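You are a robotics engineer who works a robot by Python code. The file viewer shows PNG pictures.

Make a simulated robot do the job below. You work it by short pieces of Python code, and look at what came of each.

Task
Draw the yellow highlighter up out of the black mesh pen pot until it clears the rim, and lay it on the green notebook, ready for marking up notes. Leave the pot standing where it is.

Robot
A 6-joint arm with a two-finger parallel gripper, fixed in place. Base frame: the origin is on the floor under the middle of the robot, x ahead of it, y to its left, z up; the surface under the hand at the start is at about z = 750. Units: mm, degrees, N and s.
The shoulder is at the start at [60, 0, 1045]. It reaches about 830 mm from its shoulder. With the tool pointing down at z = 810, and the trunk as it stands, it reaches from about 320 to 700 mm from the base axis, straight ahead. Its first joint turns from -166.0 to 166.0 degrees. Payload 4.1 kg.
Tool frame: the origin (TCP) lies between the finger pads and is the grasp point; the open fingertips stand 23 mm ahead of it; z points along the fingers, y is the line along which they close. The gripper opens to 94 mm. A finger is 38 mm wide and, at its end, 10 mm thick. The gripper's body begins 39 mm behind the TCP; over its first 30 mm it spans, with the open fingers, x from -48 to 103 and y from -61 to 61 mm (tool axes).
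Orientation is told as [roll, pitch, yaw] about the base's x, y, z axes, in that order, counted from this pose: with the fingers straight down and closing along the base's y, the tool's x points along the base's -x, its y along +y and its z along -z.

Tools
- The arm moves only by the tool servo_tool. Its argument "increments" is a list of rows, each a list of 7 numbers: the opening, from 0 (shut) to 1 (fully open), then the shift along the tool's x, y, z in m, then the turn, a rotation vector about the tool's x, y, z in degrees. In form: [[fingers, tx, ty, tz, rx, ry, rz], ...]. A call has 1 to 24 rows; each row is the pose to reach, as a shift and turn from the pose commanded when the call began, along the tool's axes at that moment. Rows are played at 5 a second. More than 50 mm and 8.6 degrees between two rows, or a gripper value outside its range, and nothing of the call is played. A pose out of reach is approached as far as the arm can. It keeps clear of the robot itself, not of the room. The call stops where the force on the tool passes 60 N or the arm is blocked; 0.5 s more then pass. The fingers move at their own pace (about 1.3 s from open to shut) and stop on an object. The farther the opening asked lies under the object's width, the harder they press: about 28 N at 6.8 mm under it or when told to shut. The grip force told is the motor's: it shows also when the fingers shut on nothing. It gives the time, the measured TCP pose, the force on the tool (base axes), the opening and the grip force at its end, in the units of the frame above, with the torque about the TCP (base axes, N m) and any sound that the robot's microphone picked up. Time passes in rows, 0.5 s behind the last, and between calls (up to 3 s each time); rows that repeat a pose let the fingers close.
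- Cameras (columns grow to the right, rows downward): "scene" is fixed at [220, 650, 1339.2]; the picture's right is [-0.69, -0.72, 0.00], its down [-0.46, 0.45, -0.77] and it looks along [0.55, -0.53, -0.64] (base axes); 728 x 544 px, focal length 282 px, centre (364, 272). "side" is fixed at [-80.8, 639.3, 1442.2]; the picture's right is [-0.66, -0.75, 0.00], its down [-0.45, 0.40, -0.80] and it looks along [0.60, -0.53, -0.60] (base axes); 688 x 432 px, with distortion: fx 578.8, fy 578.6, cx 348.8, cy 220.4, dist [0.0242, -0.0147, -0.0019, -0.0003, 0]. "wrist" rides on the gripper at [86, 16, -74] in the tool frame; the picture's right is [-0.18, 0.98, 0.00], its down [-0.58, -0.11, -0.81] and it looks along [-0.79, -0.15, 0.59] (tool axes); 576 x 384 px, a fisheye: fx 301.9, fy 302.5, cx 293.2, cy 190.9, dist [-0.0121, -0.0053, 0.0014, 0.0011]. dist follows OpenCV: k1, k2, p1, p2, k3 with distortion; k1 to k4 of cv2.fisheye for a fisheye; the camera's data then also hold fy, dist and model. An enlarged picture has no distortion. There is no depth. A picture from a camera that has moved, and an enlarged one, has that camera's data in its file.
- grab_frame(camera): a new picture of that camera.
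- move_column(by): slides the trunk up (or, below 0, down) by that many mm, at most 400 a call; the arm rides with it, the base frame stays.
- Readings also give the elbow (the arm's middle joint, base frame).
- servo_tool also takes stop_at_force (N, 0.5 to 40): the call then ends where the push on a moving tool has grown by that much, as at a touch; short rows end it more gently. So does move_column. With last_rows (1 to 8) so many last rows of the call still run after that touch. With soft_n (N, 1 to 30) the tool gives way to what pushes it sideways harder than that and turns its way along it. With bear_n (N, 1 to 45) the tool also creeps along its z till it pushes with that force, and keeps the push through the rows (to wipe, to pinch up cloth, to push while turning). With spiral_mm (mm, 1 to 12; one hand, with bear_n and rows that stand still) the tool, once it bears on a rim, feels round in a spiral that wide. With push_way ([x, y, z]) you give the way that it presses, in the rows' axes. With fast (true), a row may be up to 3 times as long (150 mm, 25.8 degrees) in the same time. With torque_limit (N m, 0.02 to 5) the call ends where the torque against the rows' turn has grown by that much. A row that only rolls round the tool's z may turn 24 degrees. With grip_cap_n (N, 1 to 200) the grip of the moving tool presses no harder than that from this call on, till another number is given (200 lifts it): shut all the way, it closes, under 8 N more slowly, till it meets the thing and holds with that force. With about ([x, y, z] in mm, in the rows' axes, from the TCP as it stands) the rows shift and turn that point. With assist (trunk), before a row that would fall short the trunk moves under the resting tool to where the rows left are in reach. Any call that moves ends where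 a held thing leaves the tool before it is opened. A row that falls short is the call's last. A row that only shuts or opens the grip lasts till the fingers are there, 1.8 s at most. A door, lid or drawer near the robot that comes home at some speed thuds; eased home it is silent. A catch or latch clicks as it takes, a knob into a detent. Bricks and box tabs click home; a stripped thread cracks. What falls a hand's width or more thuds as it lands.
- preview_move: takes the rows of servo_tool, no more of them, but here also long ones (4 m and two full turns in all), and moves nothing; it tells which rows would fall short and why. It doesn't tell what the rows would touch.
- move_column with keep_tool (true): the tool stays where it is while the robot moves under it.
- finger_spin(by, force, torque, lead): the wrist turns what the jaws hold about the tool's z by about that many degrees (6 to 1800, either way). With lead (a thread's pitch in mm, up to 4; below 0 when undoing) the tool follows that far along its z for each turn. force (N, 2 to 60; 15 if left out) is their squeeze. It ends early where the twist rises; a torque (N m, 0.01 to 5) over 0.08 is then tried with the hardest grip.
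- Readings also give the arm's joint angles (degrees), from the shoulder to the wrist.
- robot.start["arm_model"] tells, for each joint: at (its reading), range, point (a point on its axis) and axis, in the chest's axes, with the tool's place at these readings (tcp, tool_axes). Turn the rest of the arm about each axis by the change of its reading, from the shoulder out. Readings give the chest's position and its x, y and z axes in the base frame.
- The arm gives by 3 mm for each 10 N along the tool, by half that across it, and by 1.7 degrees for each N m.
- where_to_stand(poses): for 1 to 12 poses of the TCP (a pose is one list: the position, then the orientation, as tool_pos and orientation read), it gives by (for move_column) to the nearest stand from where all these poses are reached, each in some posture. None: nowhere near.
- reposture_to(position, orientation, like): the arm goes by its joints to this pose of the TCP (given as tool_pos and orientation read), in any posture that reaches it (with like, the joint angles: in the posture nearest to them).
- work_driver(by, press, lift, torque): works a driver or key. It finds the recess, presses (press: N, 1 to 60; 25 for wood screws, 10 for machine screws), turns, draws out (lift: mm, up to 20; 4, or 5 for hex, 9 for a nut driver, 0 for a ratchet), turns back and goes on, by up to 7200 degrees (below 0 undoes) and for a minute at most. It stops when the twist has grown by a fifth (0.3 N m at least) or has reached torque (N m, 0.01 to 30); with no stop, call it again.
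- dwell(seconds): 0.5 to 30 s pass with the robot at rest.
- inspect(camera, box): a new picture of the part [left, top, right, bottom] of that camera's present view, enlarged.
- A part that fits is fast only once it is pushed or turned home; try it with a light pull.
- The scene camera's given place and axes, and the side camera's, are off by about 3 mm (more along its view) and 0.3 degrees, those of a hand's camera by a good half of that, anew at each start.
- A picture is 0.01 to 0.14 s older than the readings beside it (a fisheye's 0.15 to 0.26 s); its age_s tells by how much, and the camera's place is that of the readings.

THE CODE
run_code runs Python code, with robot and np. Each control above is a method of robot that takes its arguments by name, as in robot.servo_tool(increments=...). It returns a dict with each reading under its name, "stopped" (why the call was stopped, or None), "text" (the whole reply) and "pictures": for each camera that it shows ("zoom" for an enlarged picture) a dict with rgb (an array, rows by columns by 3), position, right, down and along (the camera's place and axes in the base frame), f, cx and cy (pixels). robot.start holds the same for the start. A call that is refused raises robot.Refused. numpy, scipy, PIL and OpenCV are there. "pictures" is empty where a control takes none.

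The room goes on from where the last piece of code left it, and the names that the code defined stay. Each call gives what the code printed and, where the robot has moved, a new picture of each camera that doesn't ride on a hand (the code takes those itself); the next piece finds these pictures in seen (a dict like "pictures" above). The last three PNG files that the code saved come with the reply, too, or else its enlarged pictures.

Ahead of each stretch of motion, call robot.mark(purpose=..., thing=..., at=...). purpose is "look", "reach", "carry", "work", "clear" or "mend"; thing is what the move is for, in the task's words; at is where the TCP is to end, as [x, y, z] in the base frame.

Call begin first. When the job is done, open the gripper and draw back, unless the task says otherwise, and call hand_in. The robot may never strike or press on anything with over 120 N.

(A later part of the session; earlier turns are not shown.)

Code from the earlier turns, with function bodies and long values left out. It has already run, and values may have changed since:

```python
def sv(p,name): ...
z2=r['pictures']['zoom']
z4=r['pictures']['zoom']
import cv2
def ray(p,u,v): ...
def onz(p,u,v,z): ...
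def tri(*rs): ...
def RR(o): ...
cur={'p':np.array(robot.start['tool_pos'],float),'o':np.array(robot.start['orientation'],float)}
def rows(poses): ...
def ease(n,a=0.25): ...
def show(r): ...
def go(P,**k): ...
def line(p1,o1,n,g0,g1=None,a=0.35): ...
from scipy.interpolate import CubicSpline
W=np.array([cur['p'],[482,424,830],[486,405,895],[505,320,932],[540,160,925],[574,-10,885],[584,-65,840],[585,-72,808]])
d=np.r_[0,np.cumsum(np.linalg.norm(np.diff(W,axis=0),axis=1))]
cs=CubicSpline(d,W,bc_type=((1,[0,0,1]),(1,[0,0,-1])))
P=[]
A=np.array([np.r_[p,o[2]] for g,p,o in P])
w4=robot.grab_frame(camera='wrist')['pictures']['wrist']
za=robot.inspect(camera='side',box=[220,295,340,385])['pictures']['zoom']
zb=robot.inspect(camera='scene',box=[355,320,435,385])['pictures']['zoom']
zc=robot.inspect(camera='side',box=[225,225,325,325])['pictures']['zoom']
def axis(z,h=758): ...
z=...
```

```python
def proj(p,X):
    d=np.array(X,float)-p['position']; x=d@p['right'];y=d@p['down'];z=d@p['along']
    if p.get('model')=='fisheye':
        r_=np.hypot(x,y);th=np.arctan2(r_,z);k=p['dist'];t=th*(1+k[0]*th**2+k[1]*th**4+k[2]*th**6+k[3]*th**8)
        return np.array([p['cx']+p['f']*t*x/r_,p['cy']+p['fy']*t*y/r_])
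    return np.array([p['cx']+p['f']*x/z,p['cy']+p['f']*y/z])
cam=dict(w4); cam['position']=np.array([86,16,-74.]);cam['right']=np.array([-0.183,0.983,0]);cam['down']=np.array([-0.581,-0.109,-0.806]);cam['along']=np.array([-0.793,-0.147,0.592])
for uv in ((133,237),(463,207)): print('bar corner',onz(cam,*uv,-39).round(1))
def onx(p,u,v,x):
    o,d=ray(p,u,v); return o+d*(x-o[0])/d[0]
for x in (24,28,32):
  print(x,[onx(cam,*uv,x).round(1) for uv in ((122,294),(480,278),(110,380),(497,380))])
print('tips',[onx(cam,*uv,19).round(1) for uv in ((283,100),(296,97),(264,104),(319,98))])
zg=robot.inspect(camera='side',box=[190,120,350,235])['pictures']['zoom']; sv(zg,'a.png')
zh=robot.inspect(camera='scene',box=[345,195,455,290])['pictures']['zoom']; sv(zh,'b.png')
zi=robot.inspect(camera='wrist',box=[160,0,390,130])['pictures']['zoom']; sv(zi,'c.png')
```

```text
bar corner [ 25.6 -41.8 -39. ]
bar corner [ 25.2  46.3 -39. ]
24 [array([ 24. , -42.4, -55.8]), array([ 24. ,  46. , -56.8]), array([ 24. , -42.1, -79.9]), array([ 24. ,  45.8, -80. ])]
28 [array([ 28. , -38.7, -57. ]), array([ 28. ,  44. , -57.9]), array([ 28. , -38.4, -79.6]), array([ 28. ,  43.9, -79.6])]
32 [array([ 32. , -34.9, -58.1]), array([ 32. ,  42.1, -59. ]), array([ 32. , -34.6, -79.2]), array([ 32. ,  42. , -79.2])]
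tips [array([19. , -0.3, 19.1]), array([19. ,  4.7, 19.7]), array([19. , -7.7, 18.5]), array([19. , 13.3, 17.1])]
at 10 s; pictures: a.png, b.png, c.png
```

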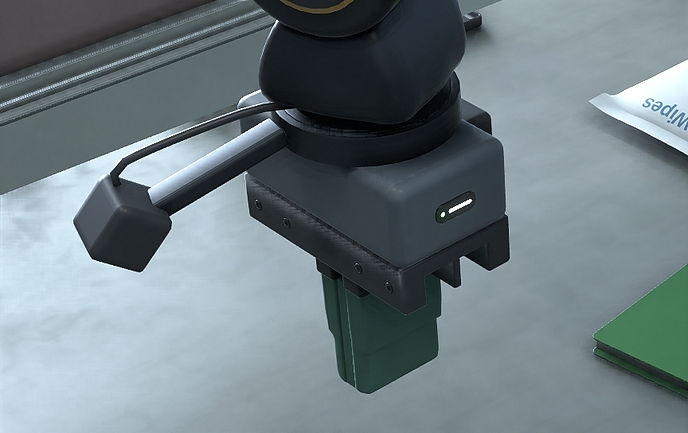

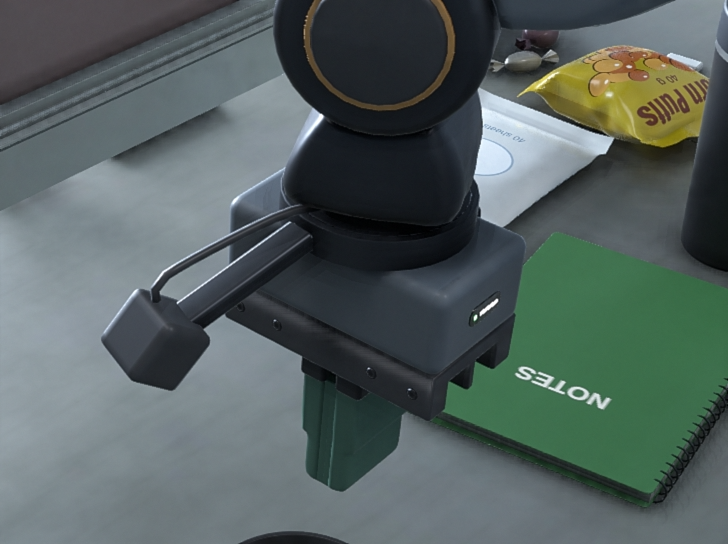

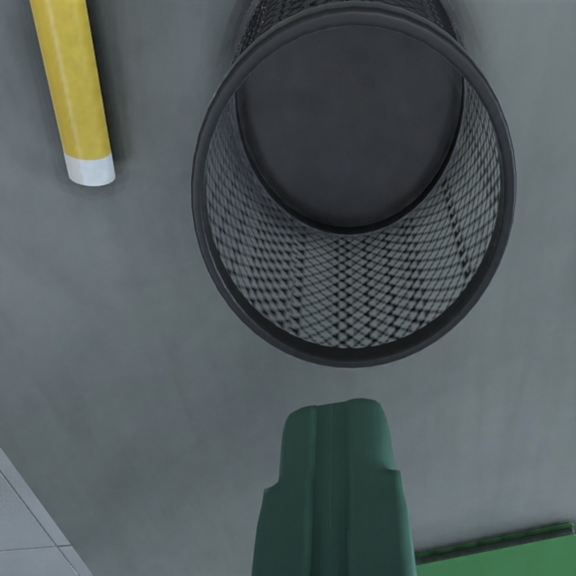

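```python
from scipy.optimize import least_squares
zj=robot.inspect(camera='scene',box=[350,280,430,345])['pictures']['zoom']
obs=[(zi,[(191,195),(517,185),(350,367),(350,1),(232,70),(470,60),(236,310),(470,312)]),(zc,[(219,146),(446,128),(335,60)]),(zj,[(211,158),(493,176),(350,66)])]
def res(q):
    return [np.linalg.norm(onz(p,*uv,q[2])[:2]-q[:2])-q[3] for p,l in obs for uv in l]
s=least_squares(res,[525,270,845,42]);print(s.x.round(1),np.round(s.fun,1))
print('wrist: pen',axis(zi),onz(zi,91,182,758))
# gripper body corners in tool frame from side/scene
Rm=RR([0,0.1,-86.2]);pm=np.array([519.1,251.6,936])
for n,a,b in (('near bottom corner',(405,315),(432,419)),('-x -y bottom',(509,263),(511,356)),('+x +y bottom',(248,211),(226,316)),('tip',(367,393),(340,491))):
    X,e=tri(ray(zg,*a),ray(zh,*b));print(n,(Rm.T@(X-pm)).round(1),e)
for n,a,zt in (('corner',(405,315),-39),('corner2',(509,263),-39),('corner3',(248,211),-39),('protr',(492,116),-80),('protr',(462,95),-80)):
    print(n,(Rm.T@(onz(zg,*a,pm[2]-zt)-pm)).round(1))
```

```text
[525.5 271.  844.3  41. ] [ 0.1 -0.9 -2.1  1.5  0.7 -0.2 -1.7 -1.7 -2.5  3.2 -0.1  1.2 -1.   3.6]
wrist: pen (array([436.5, 291.8]), np.float64(76.2), array([431.1, 269.7]), array([441.2, 310.7])) [428.89636569 262.7364447  758.        ]
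near bottom corner [ 17.6 -42.  -34.3] [1.5, 1.5]
-x -y bottom [-35.  -41.8 -33. ] [1.8, 1.8]
+x +y bottom [ 17.   55.7 -34.2] [0.1, 0.1]
tip [ 6.4  1.7 33. ] [0.7, 0.7]
corner [ 23.4 -48.9 -39. ]
corner2 [-26.7 -50.8 -39. ]
corner3 [ 21.3  49.2 -39. ]
protr [-50.2 -17.5 -80.1]
protr [-52.7   2.8 -80.1]
at 10 s; pictures: 041_zoom.png
```

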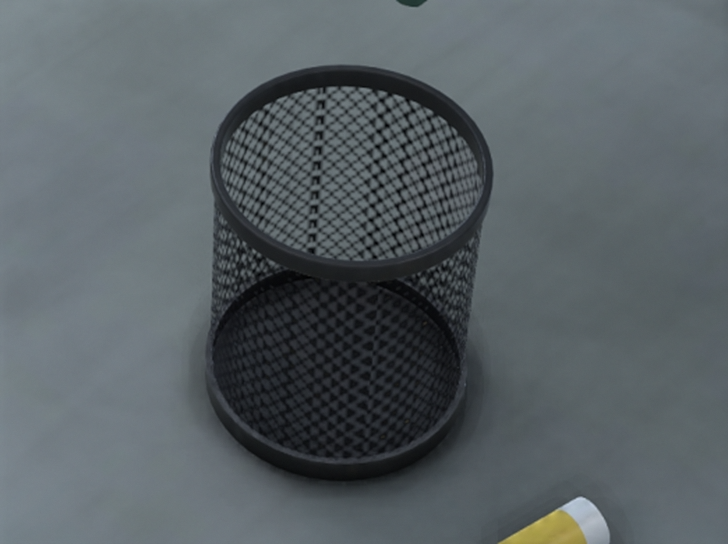

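```python
tgt=np.array([435,321.6,845.]);p0=cur['p'].copy();o0=cur['o'].copy();c=np.array([435,321.6,935.])
P=[]
for s in ease(10,0.3):
    P.append((0.52*min(1,0.15+1.3*s),(1-s)**2*p0+2*s*(1-s)*c+s*s*tgt,o0*(1-s)+np.array([0,0,-102])*s))
print(robot.preview_move(increments=rows(P))['text'])
robot.mark(purpose='mend',thing='yellow highlighter',at=list(tgt))
r=go(P,grip_cap_n=200)
w5=robot.grab_frame(camera='wrist')['pictures']['wrist']; sv(w5,'a.png'); print(w5['position'])
zk=robot.inspect(camera='wrist',box=[230,0,390,160])['pictures']['zoom']; sv(zk,'b.png')
hsv=cv2.cvtColor(zk['rgb'],cv2.COLOR_RGB2HSV)
m=(hsv[...,0]>18)&(hsv[...,0]<36)&(hsv[...,1]>70)
for v in range(10,m.shape[0],40):
    u=np.where(m[v])[0]
    if len(u)>10:
        a=onz(zk,u[0]-.5,v,758.5);b=onz(zk,u[-1]+.5,v,758.5)
        print(v,u[0],u[-1],((a+b)/2).round(1),round(np.linalg.norm(b-a),1))
```

```text
every row is in reach
time: 12.1
tool_pos: [434.8, 323.1, 844.6]
orientation: [0.0, 0.1, -102.1]
contact_force: [1.4, -0.6, 0.4]
torque: [-0.02, 0.03, 0.0]
grip_width: 48.5
gripper_force: 0.1
joint angles: [-40.9, 43.4, 0.0, 94.3, -0.1, 42.2, 143.1]
elbow: [241.3, 155.0, 1247.7]
joints allow a turn about the tool's z of: [30.0, -310.0]
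trunk travel left (down, up): [-475.0, 115.0]
chest position: [-0.0, -0.2, 1045.2]
chest axes: [[1.0, 0.0, 0.0], [0.0, 1.0, -0.0001], [0.0, 0.0001, 1.0]]
[467.2 403.2 917.3]
10 174 284 [449.6 360.  758.5] 17.0
50 182 289 [448.5 354.7 758.5] 17.0
90 190 293 [447.3 349.2 758.5] 17.0
130 198 297 [446.  343.2 758.5] 16.9
170 281 299 [450.5 334.4 758.5] 3.3
210 217 304 [443.3 330.  758.5] 15.9
250 225 309 [441.8 322.6 758.5] 16.0
290 232 314 [440.  314.7 758.5] 16.2
330 240 318 [438.2 306.1 758.5] 16.1
370 247 323 [436.2 296.8 758.5] 16.3
410 256 327 [434.  286.6 758.5] 16.0
450 264 331 [431.6 275.5 758.5] 15.8
at 12 s; pictures: scene, side, a.png, b.png
```

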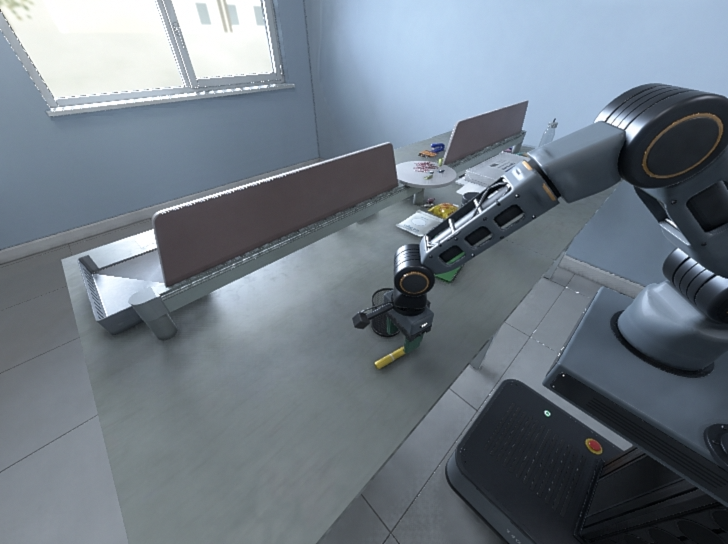

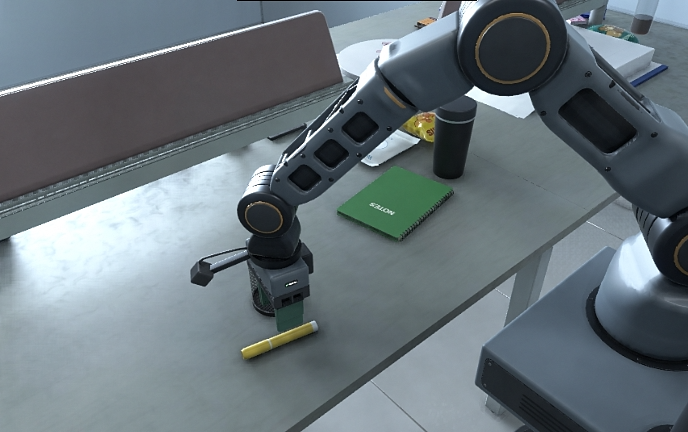

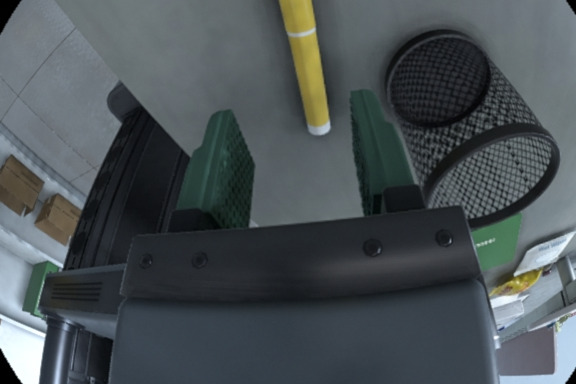

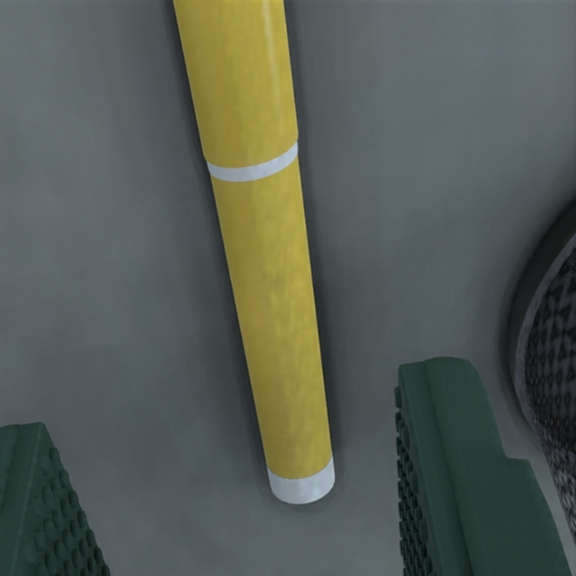

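```python
zl=robot.inspect(camera='wrist',box=[400,100,570,250])['pictures']['zoom']; sv(zl,'a.png')
Rm=RR([0,0.1,-102.1]);pm=np.array([434.8,323.1,844.6])
pts=[(423,195),(433,170),(455,148),(485,130),(520,123),(550,133),(560,157),(550,185),(520,211),(480,226)]
for h in (842,845,848):
    X=np.array([onz(w5,*uv,h) for uv in pts])
    s=least_squares(lambda q:np.linalg.norm(X[:,:2]-q[:2],axis=1)-q[2],[525,270,41]);print(h,s.x.round(1),np.round(s.fun,1),(Rm.T@(np.r_[s.x[:2],h]-pm)).round(1))
for uv in ((133,237),(463,207)):
  for zt in (-35,-39): print((Rm.T@(onz(w5,*uv,pm[2]-zt)-pm)).round(1))
print('ring',onz(zk,252,174,766.5),'cap edge',onz(zk,206,160,758.5),onz(zk,298,141,758.5),'end',onz(zk,301,503,765))
```

```text
842 [520.2 274.   42.1] [-2.2  0.4  1.5  1.9  0.2 -2.  -1.7  1.4  1.7 -1. ] [-30.1  93.8   2.5]
845 [518.1 279.1  40.4] [-2.1  0.4  1.4  1.8  0.2 -2.  -1.7  1.3  1.7 -1. ] [-25.5  90.7  -0.4]
848 [516.  284.3  38.8] [-2.   0.3  1.4  1.7  0.2 -1.9 -1.6  1.3  1.6 -0.9] [-20.9  87.5  -3.4]
[ 20.6 -47.3 -35. ]
[ 27.5 -40.7 -39. ]
[ 19.9  47.3 -35. ]
[ 26.8  43.8 -39. ]
ring [445.28122668 339.73694906 766.5       ] cap edge [437.61710173 341.5970183  758.5       ] [453.28835441 338.31807221 758.5       ] end [428.69952569 265.39249727 765.        ]
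at 12 s; pictures: a.png
```

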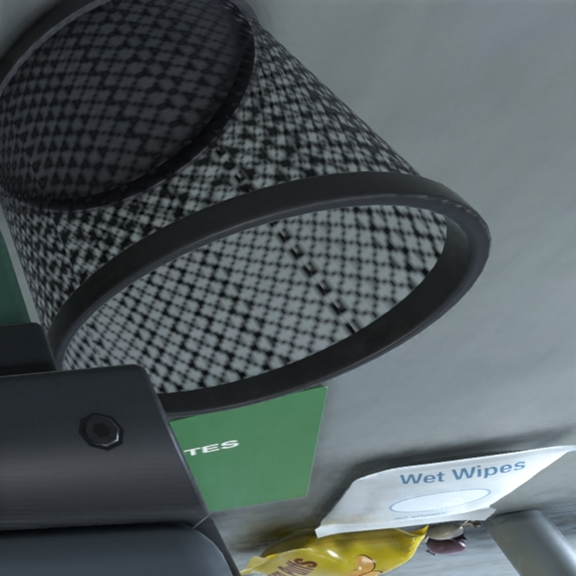

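```python
zm=robot.inspect(camera='wrist',box=[370,15,570,235])['pictures']['zoom']; sv(zm,'a.png')
far=[(200,415),(300,392),(400,345),(470,285),(490,245)];near=[(100,298),(200,243),(300,213),(400,206)];low=[(100,262),(200,207),(300,179),(400,172)]
for h in (838,840,842,845):
    X=np.array([onz(zl,*uv,h) for uv in far+near]);dr=np.r_[np.zeros(5),np.ones(4)*2]
    s=least_squares(lambda q:np.linalg.norm(X[:,:2]-q[:2],axis=1)-q[2]+dr,[525,270,41]);print(h,s.x.round(1),np.round(s.fun,1),(Rm.T@(np.r_[s.x[:2],h]-pm)).round(1))
X=np.array([onz(w5,*uv,751) for uv in [(386,80),(389,62),(400,46),(418,34),(437,30),(458,32),(474,41)]])
s=least_squares(lambda q:np.linalg.norm(X[:,:2]-q[:2],axis=1)-41,[525,270]);print(s.x.round(1),np.round(s.fun,1),(Rm.T@(np.r_[s.x[:2],751]-pm)).round(1))
```

```text
838 [523.7 262.1  43.3] [-0.7  0.6  0.1 -0.2  0.4  0.5 -0.  -0.2 -0.4] [-41.   99.8   6.5]
840 [522.3 265.7  42.2] [-0.7  0.6  0.1 -0.2  0.3  0.5 -0.  -0.2 -0.3] [-37.8  97.6   4.5]
842 [520.8 269.2  41.2] [-0.7  0.6  0.1 -0.2  0.3  0.4 -0.  -0.2 -0.3] [-34.6  95.4   2.5]
845 [518.7 274.6  39.6] [-0.7  0.6  0.1 -0.2  0.3  0.4 -0.  -0.2 -0.3] [-29.8  92.2  -0.5]
[520.1 271.5] [-2.   0.2  1.1  1.  -0.1 -0.5 -1. ] [-32.7  94.3  93.5]
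at 12 s; pictures: a.png
```

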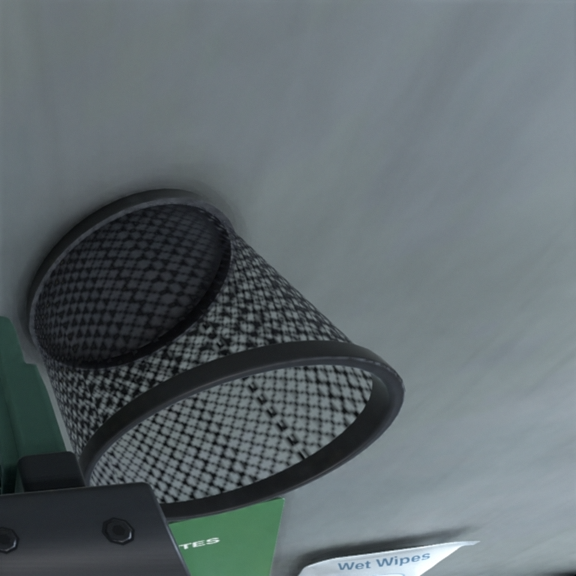

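```python
robot.mark(purpose='mend',thing='yellow highlighter',at=[431.5,320,773.5])
oo=[0,0,-102]
P=[(0.52,[432.5,320.5,830],oo),(0.52,[431.5,320,812],oo),(0.52,[431.5,320,795],oo),(0.52,[431.5,320,781],oo),(0.52,[431.5,320,773.5],oo)]
r=go(P,stop_at_force=4)
w6=robot.grab_frame(camera='wrist')['pictures']['wrist']; sv(w6,'a.png'); print(w6['position'])
z=robot.inspect(camera='side',box=[220,270,350,375])['pictures']['zoom']; sv(z,'b.png')
z=robot.inspect(camera='scene',box=[350,285,450,380])['pictures']['zoom']; sv(z,'c.png')
```

```text
time: 15.4
tool_pos: [431.7, 321.5, 771.4]
orientation: [0.0, 0.1, -102.1]
contact_force: [-0.5, -0.2, -0.1]
torque: [0.01, 0.0, 0.02]
grip_width: 48.5
gripper_force: 0.1
joint angles: [-40.9, 52.4, 0.0, 92.9, -0.1, 34.5, 143.1]
elbow: [263.7, 176.0, 1205.5]
joints allow a turn about the tool's z of: [30.0, -310.0]
trunk travel left (down, up): [-475.0, 115.0]
chest position: [0.1, -0.2, 1045.2]
chest axes: [[1.0, 0.0, -0.0001], [0.0, 1.0, -0.0002], [0.0001, 0.0002, 1.0]]
[465.2 402.6 845.5]
at 15 s; pictures: scene, side, a.png, b.png, c.png
```

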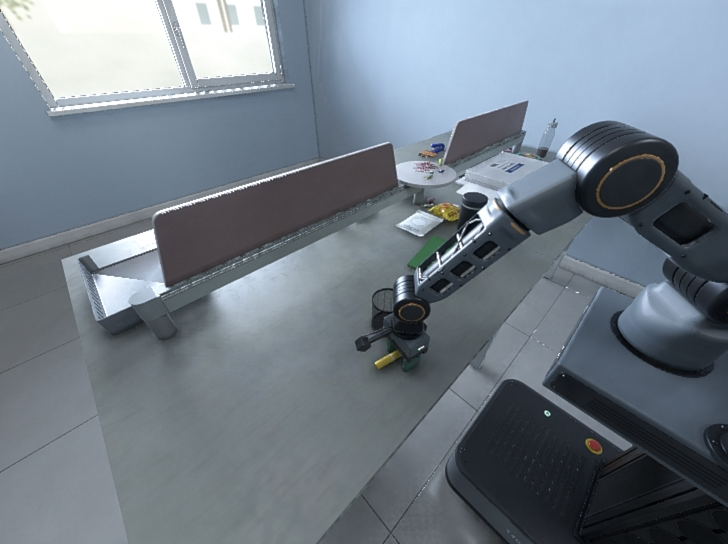

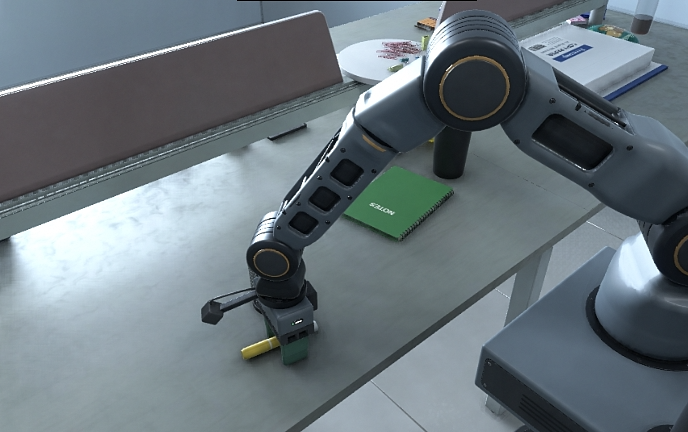

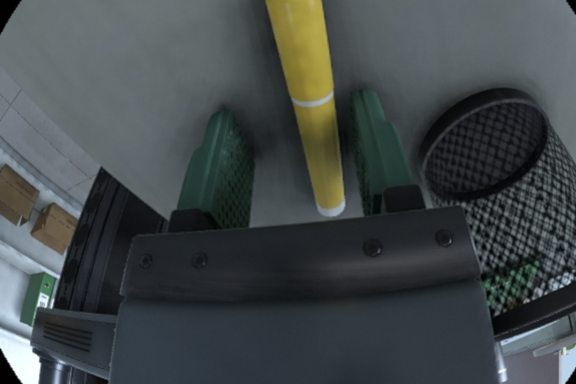

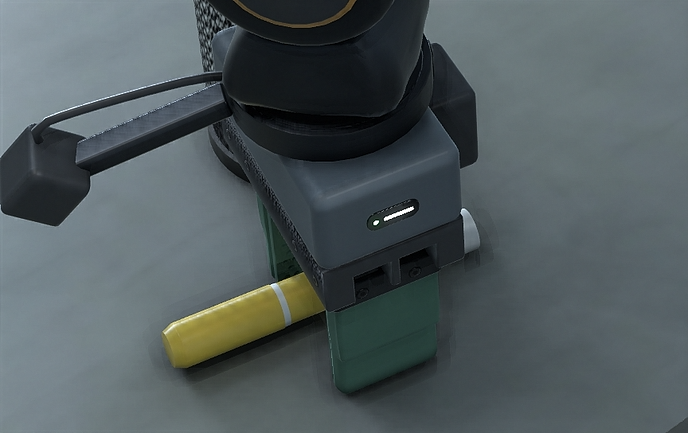

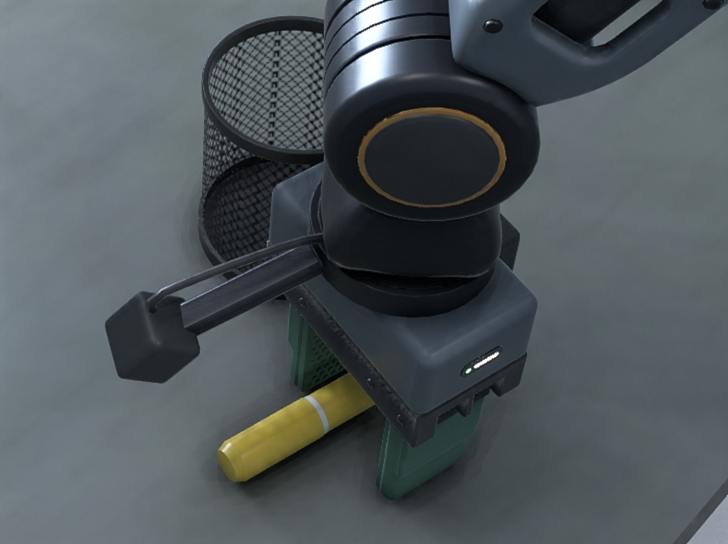

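```python
zn=robot.inspect(camera='wrist',box=[190,60,400,220])['pictures']['zoom']; sv(zn,'a.png')
zo=robot.inspect(camera='side',box=[255,320,325,375])['pictures']['zoom']; sv(zo,'b.png')
zp=robot.inspect(camera='scene',box=[370,340,430,385])['pictures']['zoom']; sv(zp,'c.png')
```

```text
at 15 s; pictures: a.png, b.png, c.png
```

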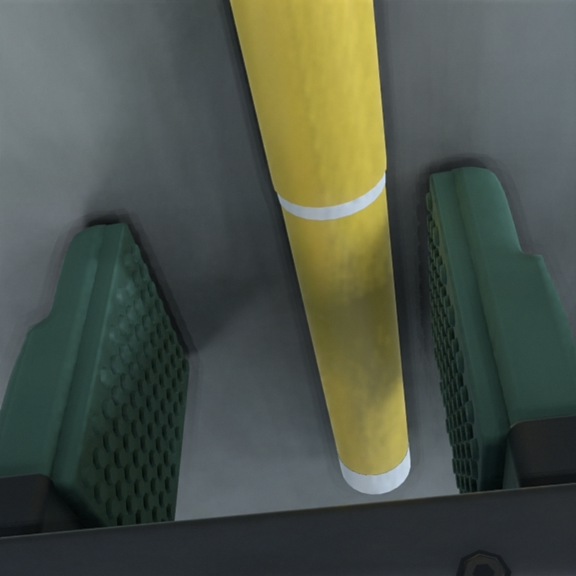

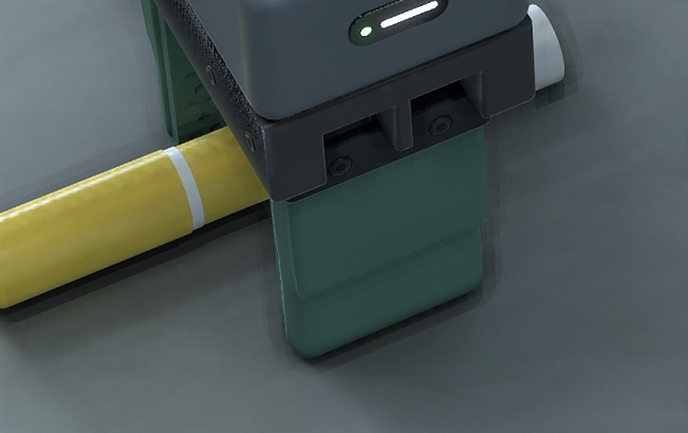

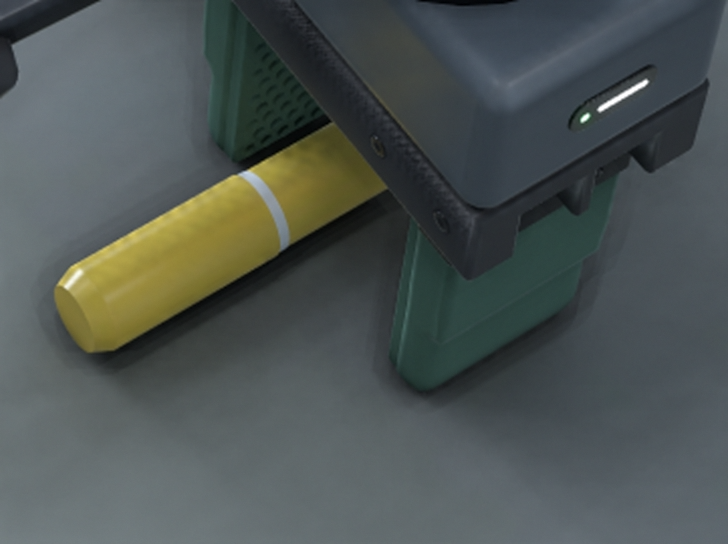

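```python
robot.mark(purpose='mend',thing='yellow highlighter',at=[431.5,320,773.5])
pp=list(cur['p'])
r=go([(g,pp,oo) for g in (0.42,0.33,0.24,0.0)])
w7=robot.grab_frame(camera='wrist')['pictures']['wrist']; sv(w7,'a.png'); print(w7['position'])
zq=robot.inspect(camera='wrist',box=[190,60,400,220])['pictures']['zoom']; sv(zq,'b.png')
```

```text
time: 16.7
tool_pos: [432.4, 322.2, 774.1]
orientation: [0.0, 0.0, -102.1]
contact_force: [-0.8, 0.1, 0.5]
mean force: [0.12, -0.13, 0.39]
torque: [0.01, -0.01, 0.05]
grip_width: 14.6
gripper_force: 28.2
joint angles: [-41.0, 52.3, 0.0, 92.9, -0.1, 34.7, 143.2]
elbow: [262.7, 176.2, 1209.1]
joints allow a turn about the tool's z of: [30.0, -310.0]
trunk travel left (down, up): [-475.0, 115.0]
chest position: [-0.0, -0.3, 1045.2]
chest axes: [[1.0, 0.0, 0.0], [0.0, 1.0, -0.0001], [0.0, 0.0001, 1.0]]
[465.  403.3 845.7]
at 17 s; pictures: scene, side, a.png, b.png
```

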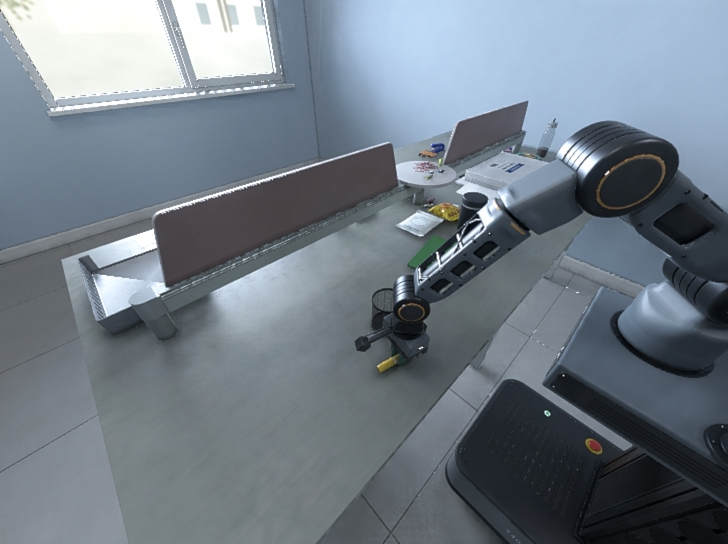

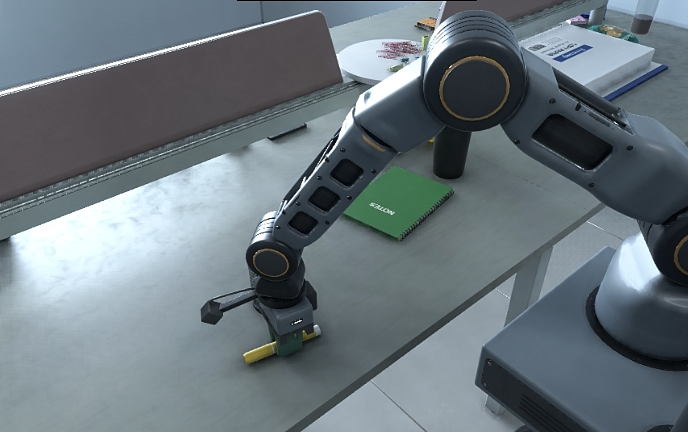

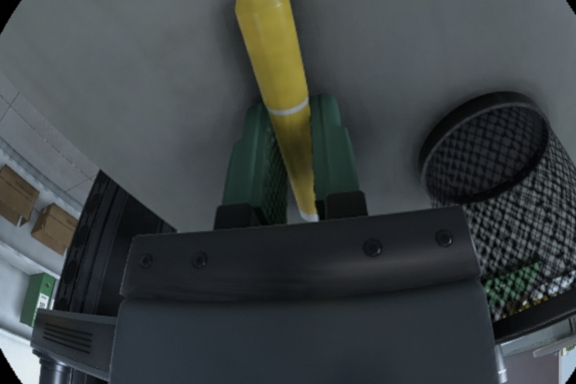

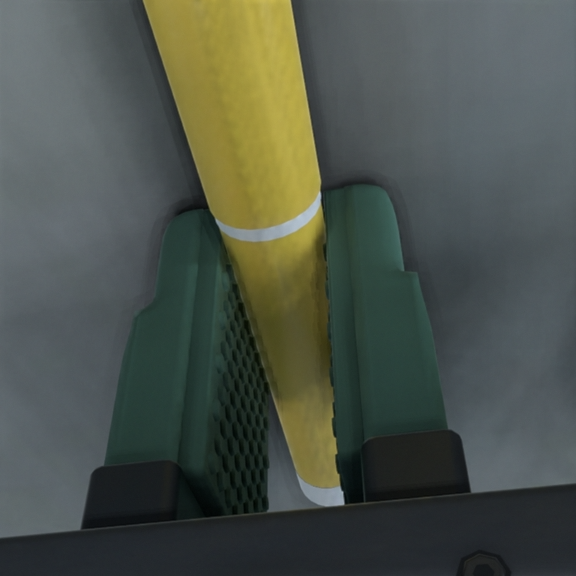

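```python
robot.mark(purpose='mend',thing='yellow highlighter',at=[424,320,835])
r=go(line([424,320,835],[0,0,-102],7,0.0,a=0.45))
w8=robot.grab_frame(camera='wrist')['pictures']['wrist']; sv(w8,'a.png'); print(w8['position'])
zr=robot.inspect(camera='wrist',box=[190,60,400,220])['pictures']['zoom']; sv(zr,'b.png')
z=robot.inspect(camera='side',box=[220,260,350,365])['pictures']['zoom']; sv(z,'c.png')
sd=robot.grab_frame(camera='side')['pictures']['side']
print(onz(sd,290,424,750),onz(sd,520,262,750))
```

```text
time: 18.5
tool_pos: [424.4, 321.2, 835.0]
orientation: [0.0, 0.0, -102.1]
contact_force: [0.3, -0.6, 0.0]
torque: [0.0, 0.0, 0.02]
grip_width: 14.6
gripper_force: 28.2
joint angles: [-41.4, 43.5, 0.0, 96.4, -0.1, 40.0, 143.6]
elbow: [241.5, 159.4, 1244.6]
joints allow a turn about the tool's z of: [30.0, -310.0]
trunk travel left (down, up): [-475.0, 115.0]
chest position: [0.1, -0.2, 1045.2]
chest axes: [[1.0, 0.0, -0.0001], [0.0, 1.0, -0.0002], [0.0001, 0.0002, 1.0]]
[459.1 401.  907.9]
[315.69041927 396.33853397 750.        ] [ 307.81617024 -114.30786467  750.        ]
at 18 s; pictures: scene, side, a.png, b.png, c.png
```

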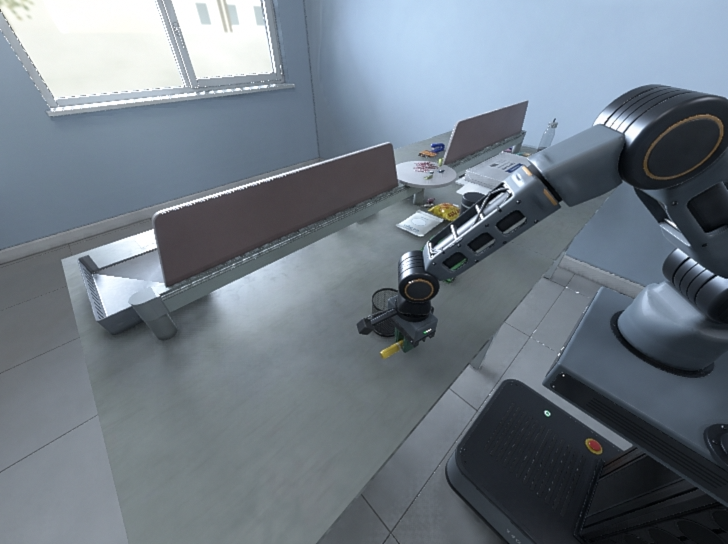

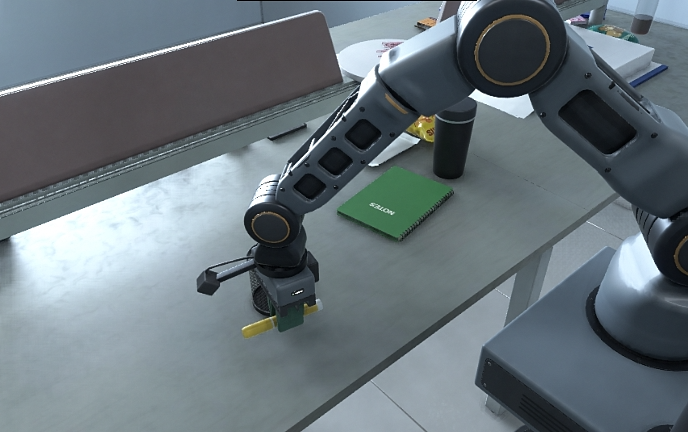

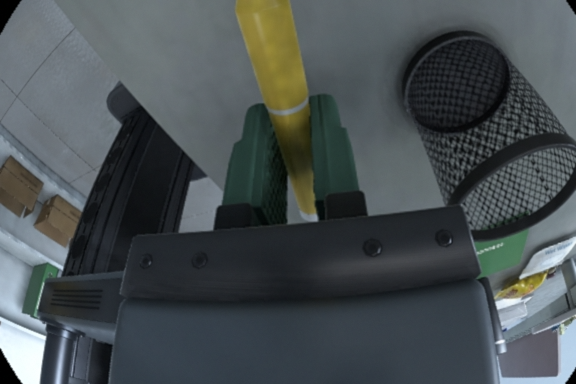

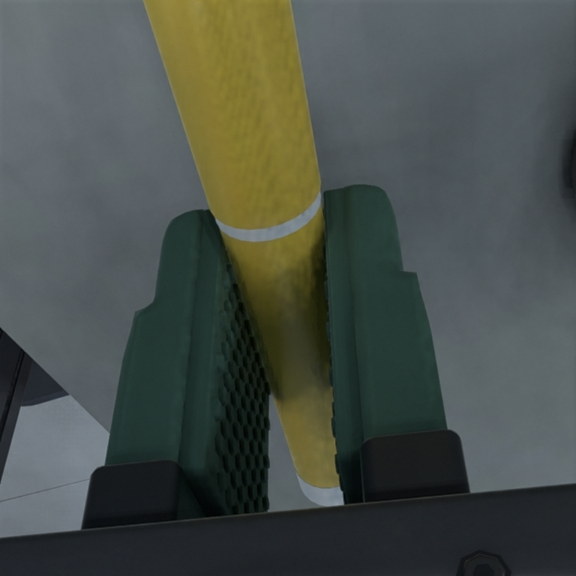

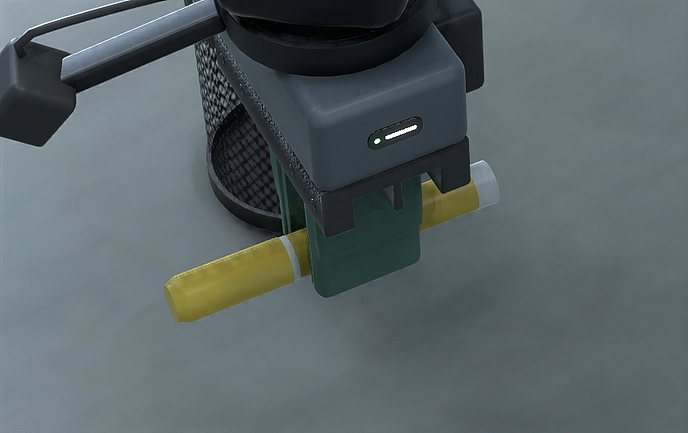

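```python
B=np.array([cur['p'],[405,140,850],[570,-60,870],[585,-72,803]])
tt=np.linspace(0,1,400)[:,None]
C=(1-tt)**3*B[0]+3*tt*(1-tt)**2*B[1]+3*tt**2*(1-tt)*B[2]+tt**3*B[3]
L=np.r_[0,np.cumsum(np.linalg.norm(np.diff(C,axis=0),axis=1))]
P=[(0.0,np.array([np.interp(s*L[-1],L,C[:,i]) for i in range(3)]),[0,0,-102+23*s]) for s in ease(20,0.3)]
print('min dist to pot axis',min(np.linalg.norm(p[:2]-[521,271]) for g,p,o in P))
pv=robot.preview_move(increments=rows(P))['text'];print(pv)
assert 'every row' in pv
robot.mark(purpose='carry',thing='yellow highlighter',at=[585,-72,803])
r=go(P)
w9=robot.grab_frame(camera='wrist')['pictures']['wrist']; sv(w9,'a.png'); print(w9['position'])
z=robot.inspect(camera='side',box=[320,120,500,250])['pictures']['zoom']; sv(z,'b.png')
```

```text
min dist to pot axis 97.90865331303597
every row is in reach
time: 22.8
tool_pos: [582.3, -71.2, 803.1]
orientation: [0.0, -0.4, -79.1]
contact_force: [-0.5, -0.3, 0.3]
torque: [0.0, 0.02, -0.02]
grip_width: 14.6
gripper_force: 28.2
joint angles: [7.6, 53.3, 0.0, 83.9, -0.4, 42.7, 72.0]
elbow: [332.9, -38.1, 1205.9]
joints allow a turn about the tool's z of: [100.0, -240.0]
trunk travel left (down, up): [-475.0, 115.0]
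chest position: [-0.0, -0.3, 1045.2]
chest axes: [[1.0, 0.0, 0.0], [0.0, 1.0, 0.0], [0.0, 0.0, 1.0]]
[582.3  17.3 875.3]
at 23 s; pictures: scene, side, a.png, b.png
```

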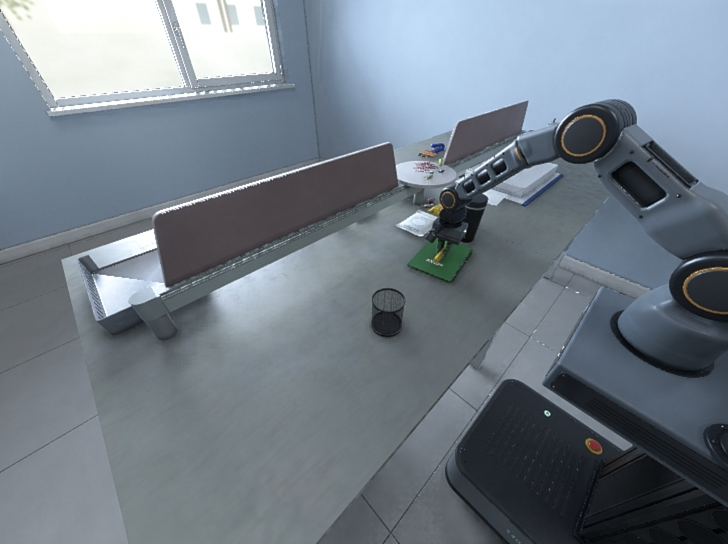

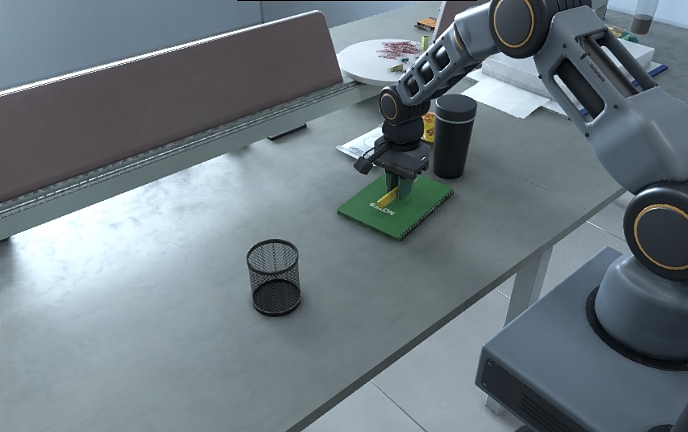

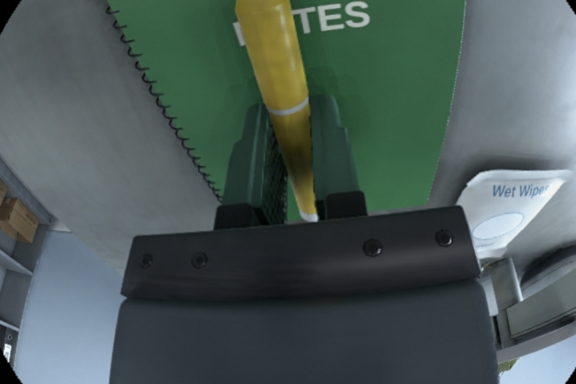

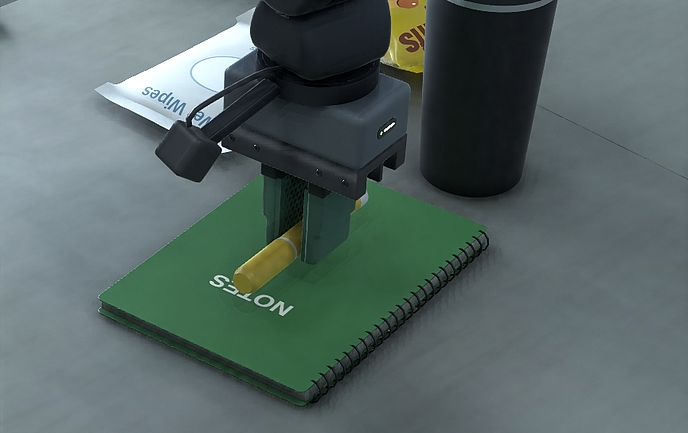

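```python
robot.mark(purpose='carry',thing='yellow highlighter',at=[585,-72,784])
oo=[0,0,-79]
P=[(0.0,[585,-72,z_],oo) for z_ in (798,793,790,788,786.5,785,783.5,782,780.5,779,777.5)]
r=go(P,stop_at_force=2.5)
wa=robot.grab_frame(camera='wrist')['pictures']['wrist']; sv(wa,'a.png'); print(wa['position'])
z=robot.inspect(camera='side',box=[355,165,445,230])['pictures']['zoom']; sv(z,'b.png')
```

```text
time: 24.4
tool_pos: [583.9, -69.7, 787.2]
orientation: [0.0, -0.4, -79.2]
contact_force: [0.1, -1.0, -0.1]
torque: [0.0, -0.01, 0.01]
grip_width: 14.6
gripper_force: 28.0
joint angles: [7.6, 55.5, 0.0, 83.0, -0.4, 41.5, 71.9]
elbow: [335.5, -37.9, 1192.7]
joints allow a turn about the tool's z of: [100.0, -240.0]
trunk travel left (down, up): [-475.0, 115.0]
chest position: [-0.0, -0.4, 1045.2]
chest axes: [[1.0, 0.0, 0.0], [0.0, 1.0, 0.0], [0.0, 0.0, 1.0]]
stopped in row 6: the force on the tool changed by as much as was asked; the commanded pose now lies on the row's line, as far along as the tool got
[583.5  17.7 860.7]
at 24 s; pictures: scene, side, a.png, b.png
```

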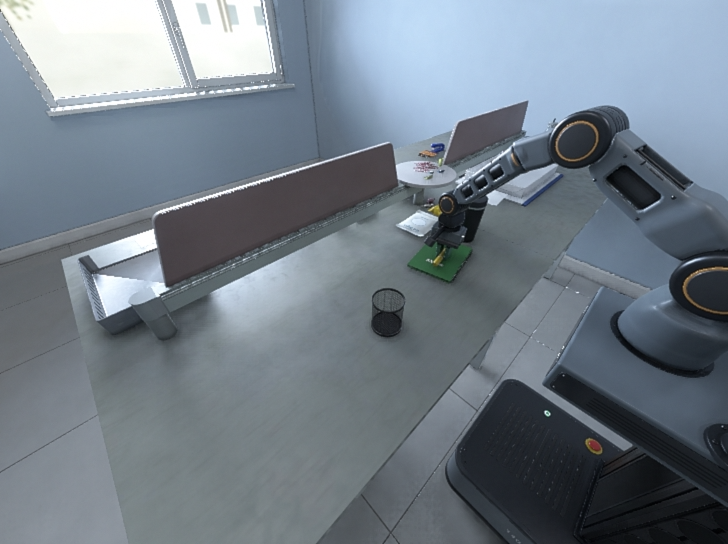

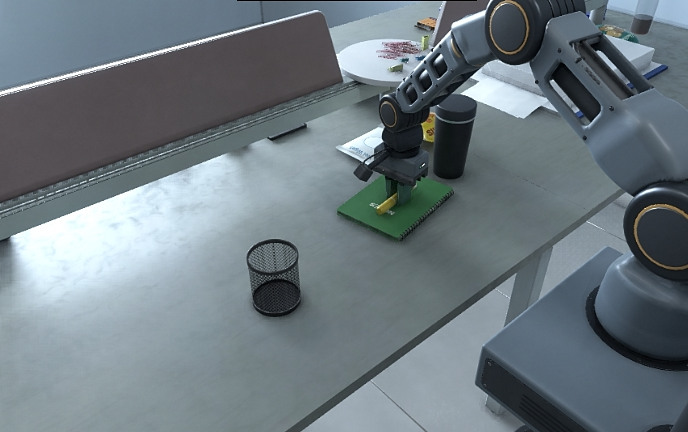

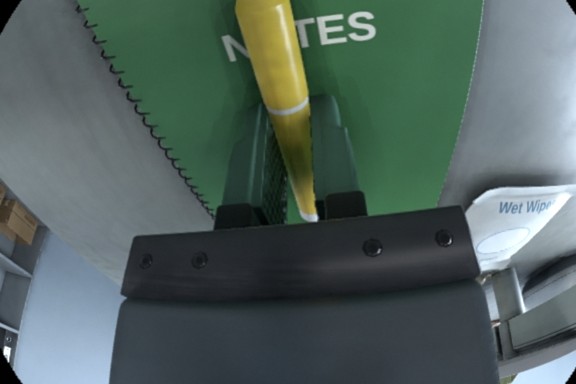

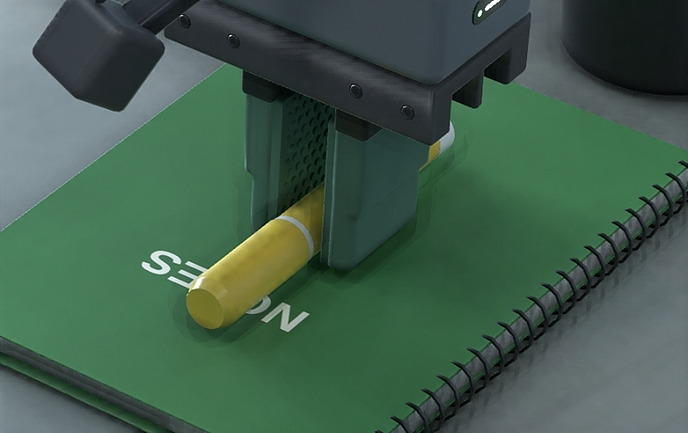

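```python
zs=robot.inspect(camera='wrist',box=[205,0,395,130])['pictures']['zoom']; sv(zs,'a.png')
zt=robot.inspect(camera='scene',box=[412,238,472,283])['pictures']['zoom']; sv(zt,'b.png')
zu=robot.inspect(camera='side',box=[365,190,425,245])['pictures']['zoom']; sv(zu,'c.png')
# notebook's height from the two wrist views (same camera), using white lettering
def white(p,box):
    im=p['rgb'].astype(int);u0,v0,u1,v1=box
    sub=im[v0:v1,u0:u1];m=(sub[...,2]>130)&(sub[...,0]>130)
    v,u=np.nonzero(m);return u.mean()+u0,v.mean()+v0,len(u)
print(white(w9,(343,0,380,40)),white(wa,(347,5,385,50)))
```

```text
(np.float64(356.84364820846906), np.float64(13.915309446254073), 307) (np.float64(361.3432494279176), np.float64(25.68421052631579), 437)
at 24 s; pictures: a.png, b.png, c.png
```

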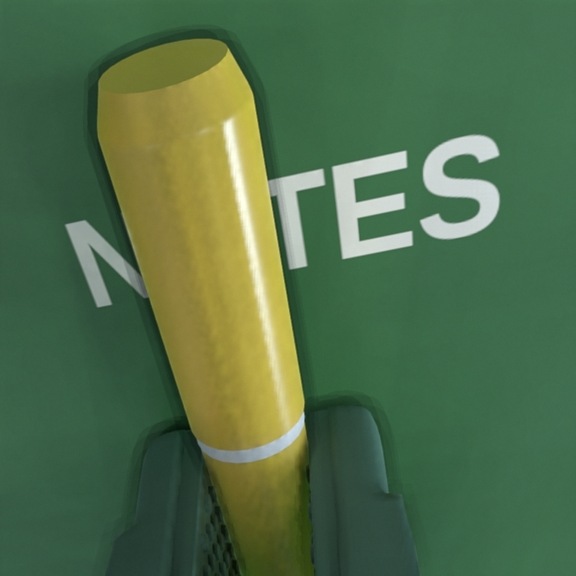

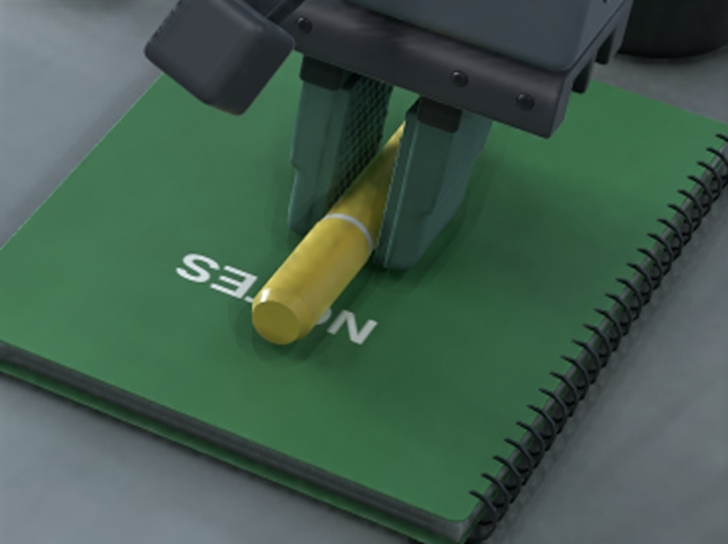

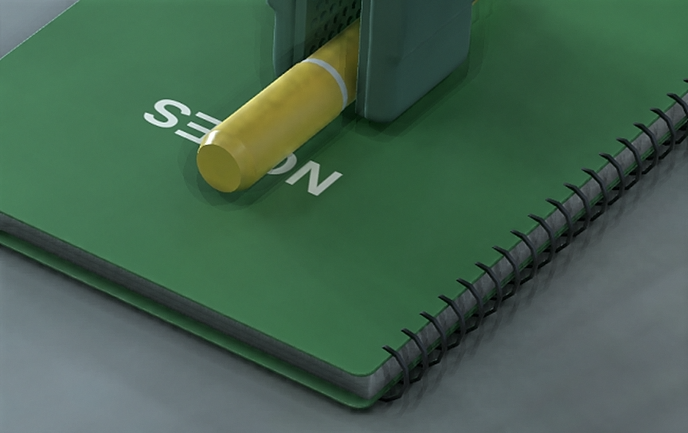

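```python
print('N tl',tri(ray(zs,66,226),ray(zu,319,197),ray(zt,362,345)))
print('N bl',tri(ray(zs,97,308),ray(zu,343,175),ray(zt,378,321)))
print('cap',tri(ray(zs,165,66),ray(zu,217,167),ray(zt,275,323)))
print('side+wrist',tri(ray(zs,66,226),ray(zu,319,197)),tri(ray(zs,165,66),ray(zu,217,167)))
print('scene+wrist',tri(ray(zs,66,226),ray(zt,362,345)),tri(ray(zs,165,66),ray(zt,275,323)))
a=onz(zu,368,376,762);o,d=ray(zu,366,409);t=((a-o)[:2]@d[:2])/(d[:2]@d[:2]);print('thickness',762-(o+t*d)[2])
```

```text
N tl (array([557.3, -30.7, 759.5]), [2.6, 3.8, 3.6])
N bl (array([559.6, -41.6, 760. ]), [2.7, 3.8, 3.9])
cap (array([573.1, -10.1, 770.2]), [2.1, 3.7, 3.1])
side+wrist (array([556. , -31.7, 756.4]), [2.4, 2.4]) (array([572. , -10.8, 767.7]), [2.3, 2.3])
scene+wrist (array([558.6, -26.3, 764.8]), [0.9, 0.9]) (array([574. ,  -6.8, 774.7]), [0.1, 0.1])
thickness 10.126356228914574
at 24 s; pictures: none, as the robot has not moved
```

```python
robot.mark(purpose='carry',thing='yellow highlighter',at=[584,-70,784])
r=robot.servo_tool(increments=[[0,0,0,0.0015,0,0,0],[0,0,0,0.003,0,0,0]],stop_at_force=5);show(r)
zs2=robot.inspect(camera='wrist',box=[205,0,395,130])['pictures']['zoom']; sv(zs2,'a.png');print(zs2['position'])
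zu2=robot.inspect(camera='side',box=[365,190,425,245])['pictures']['zoom']; sv(zu2,'c.png')
```

```text
time: 25.0
tool_pos: [583.9, -69.7, 787.1]
orientation: [0.0, -0.1, -79.2]
contact_force: [-0.6, 0.1, 4.3]
torque: [0.14, 0.05, 0.03]
grip_width: 14.6
gripper_force: 27.7
joint angles: [7.7, 55.6, 0.0, 82.9, -0.2, 41.5, 71.7]
elbow: [335.5, -37.9, 1192.7]
joints allow a turn about the tool's z of: [100.0, -240.0]
trunk travel left (down, up): [-475.0, 115.0]
chest position: [-0.3, -0.4, 1045.3]
chest axes: [[1.0, 0.0, 0.0004], [0.0, 1.0, 0.0], [-0.0004, 0.0, 1.0]]
[582.8  17.1 858.6]
at 25 s; pictures: scene, side, a.png, c.png
```

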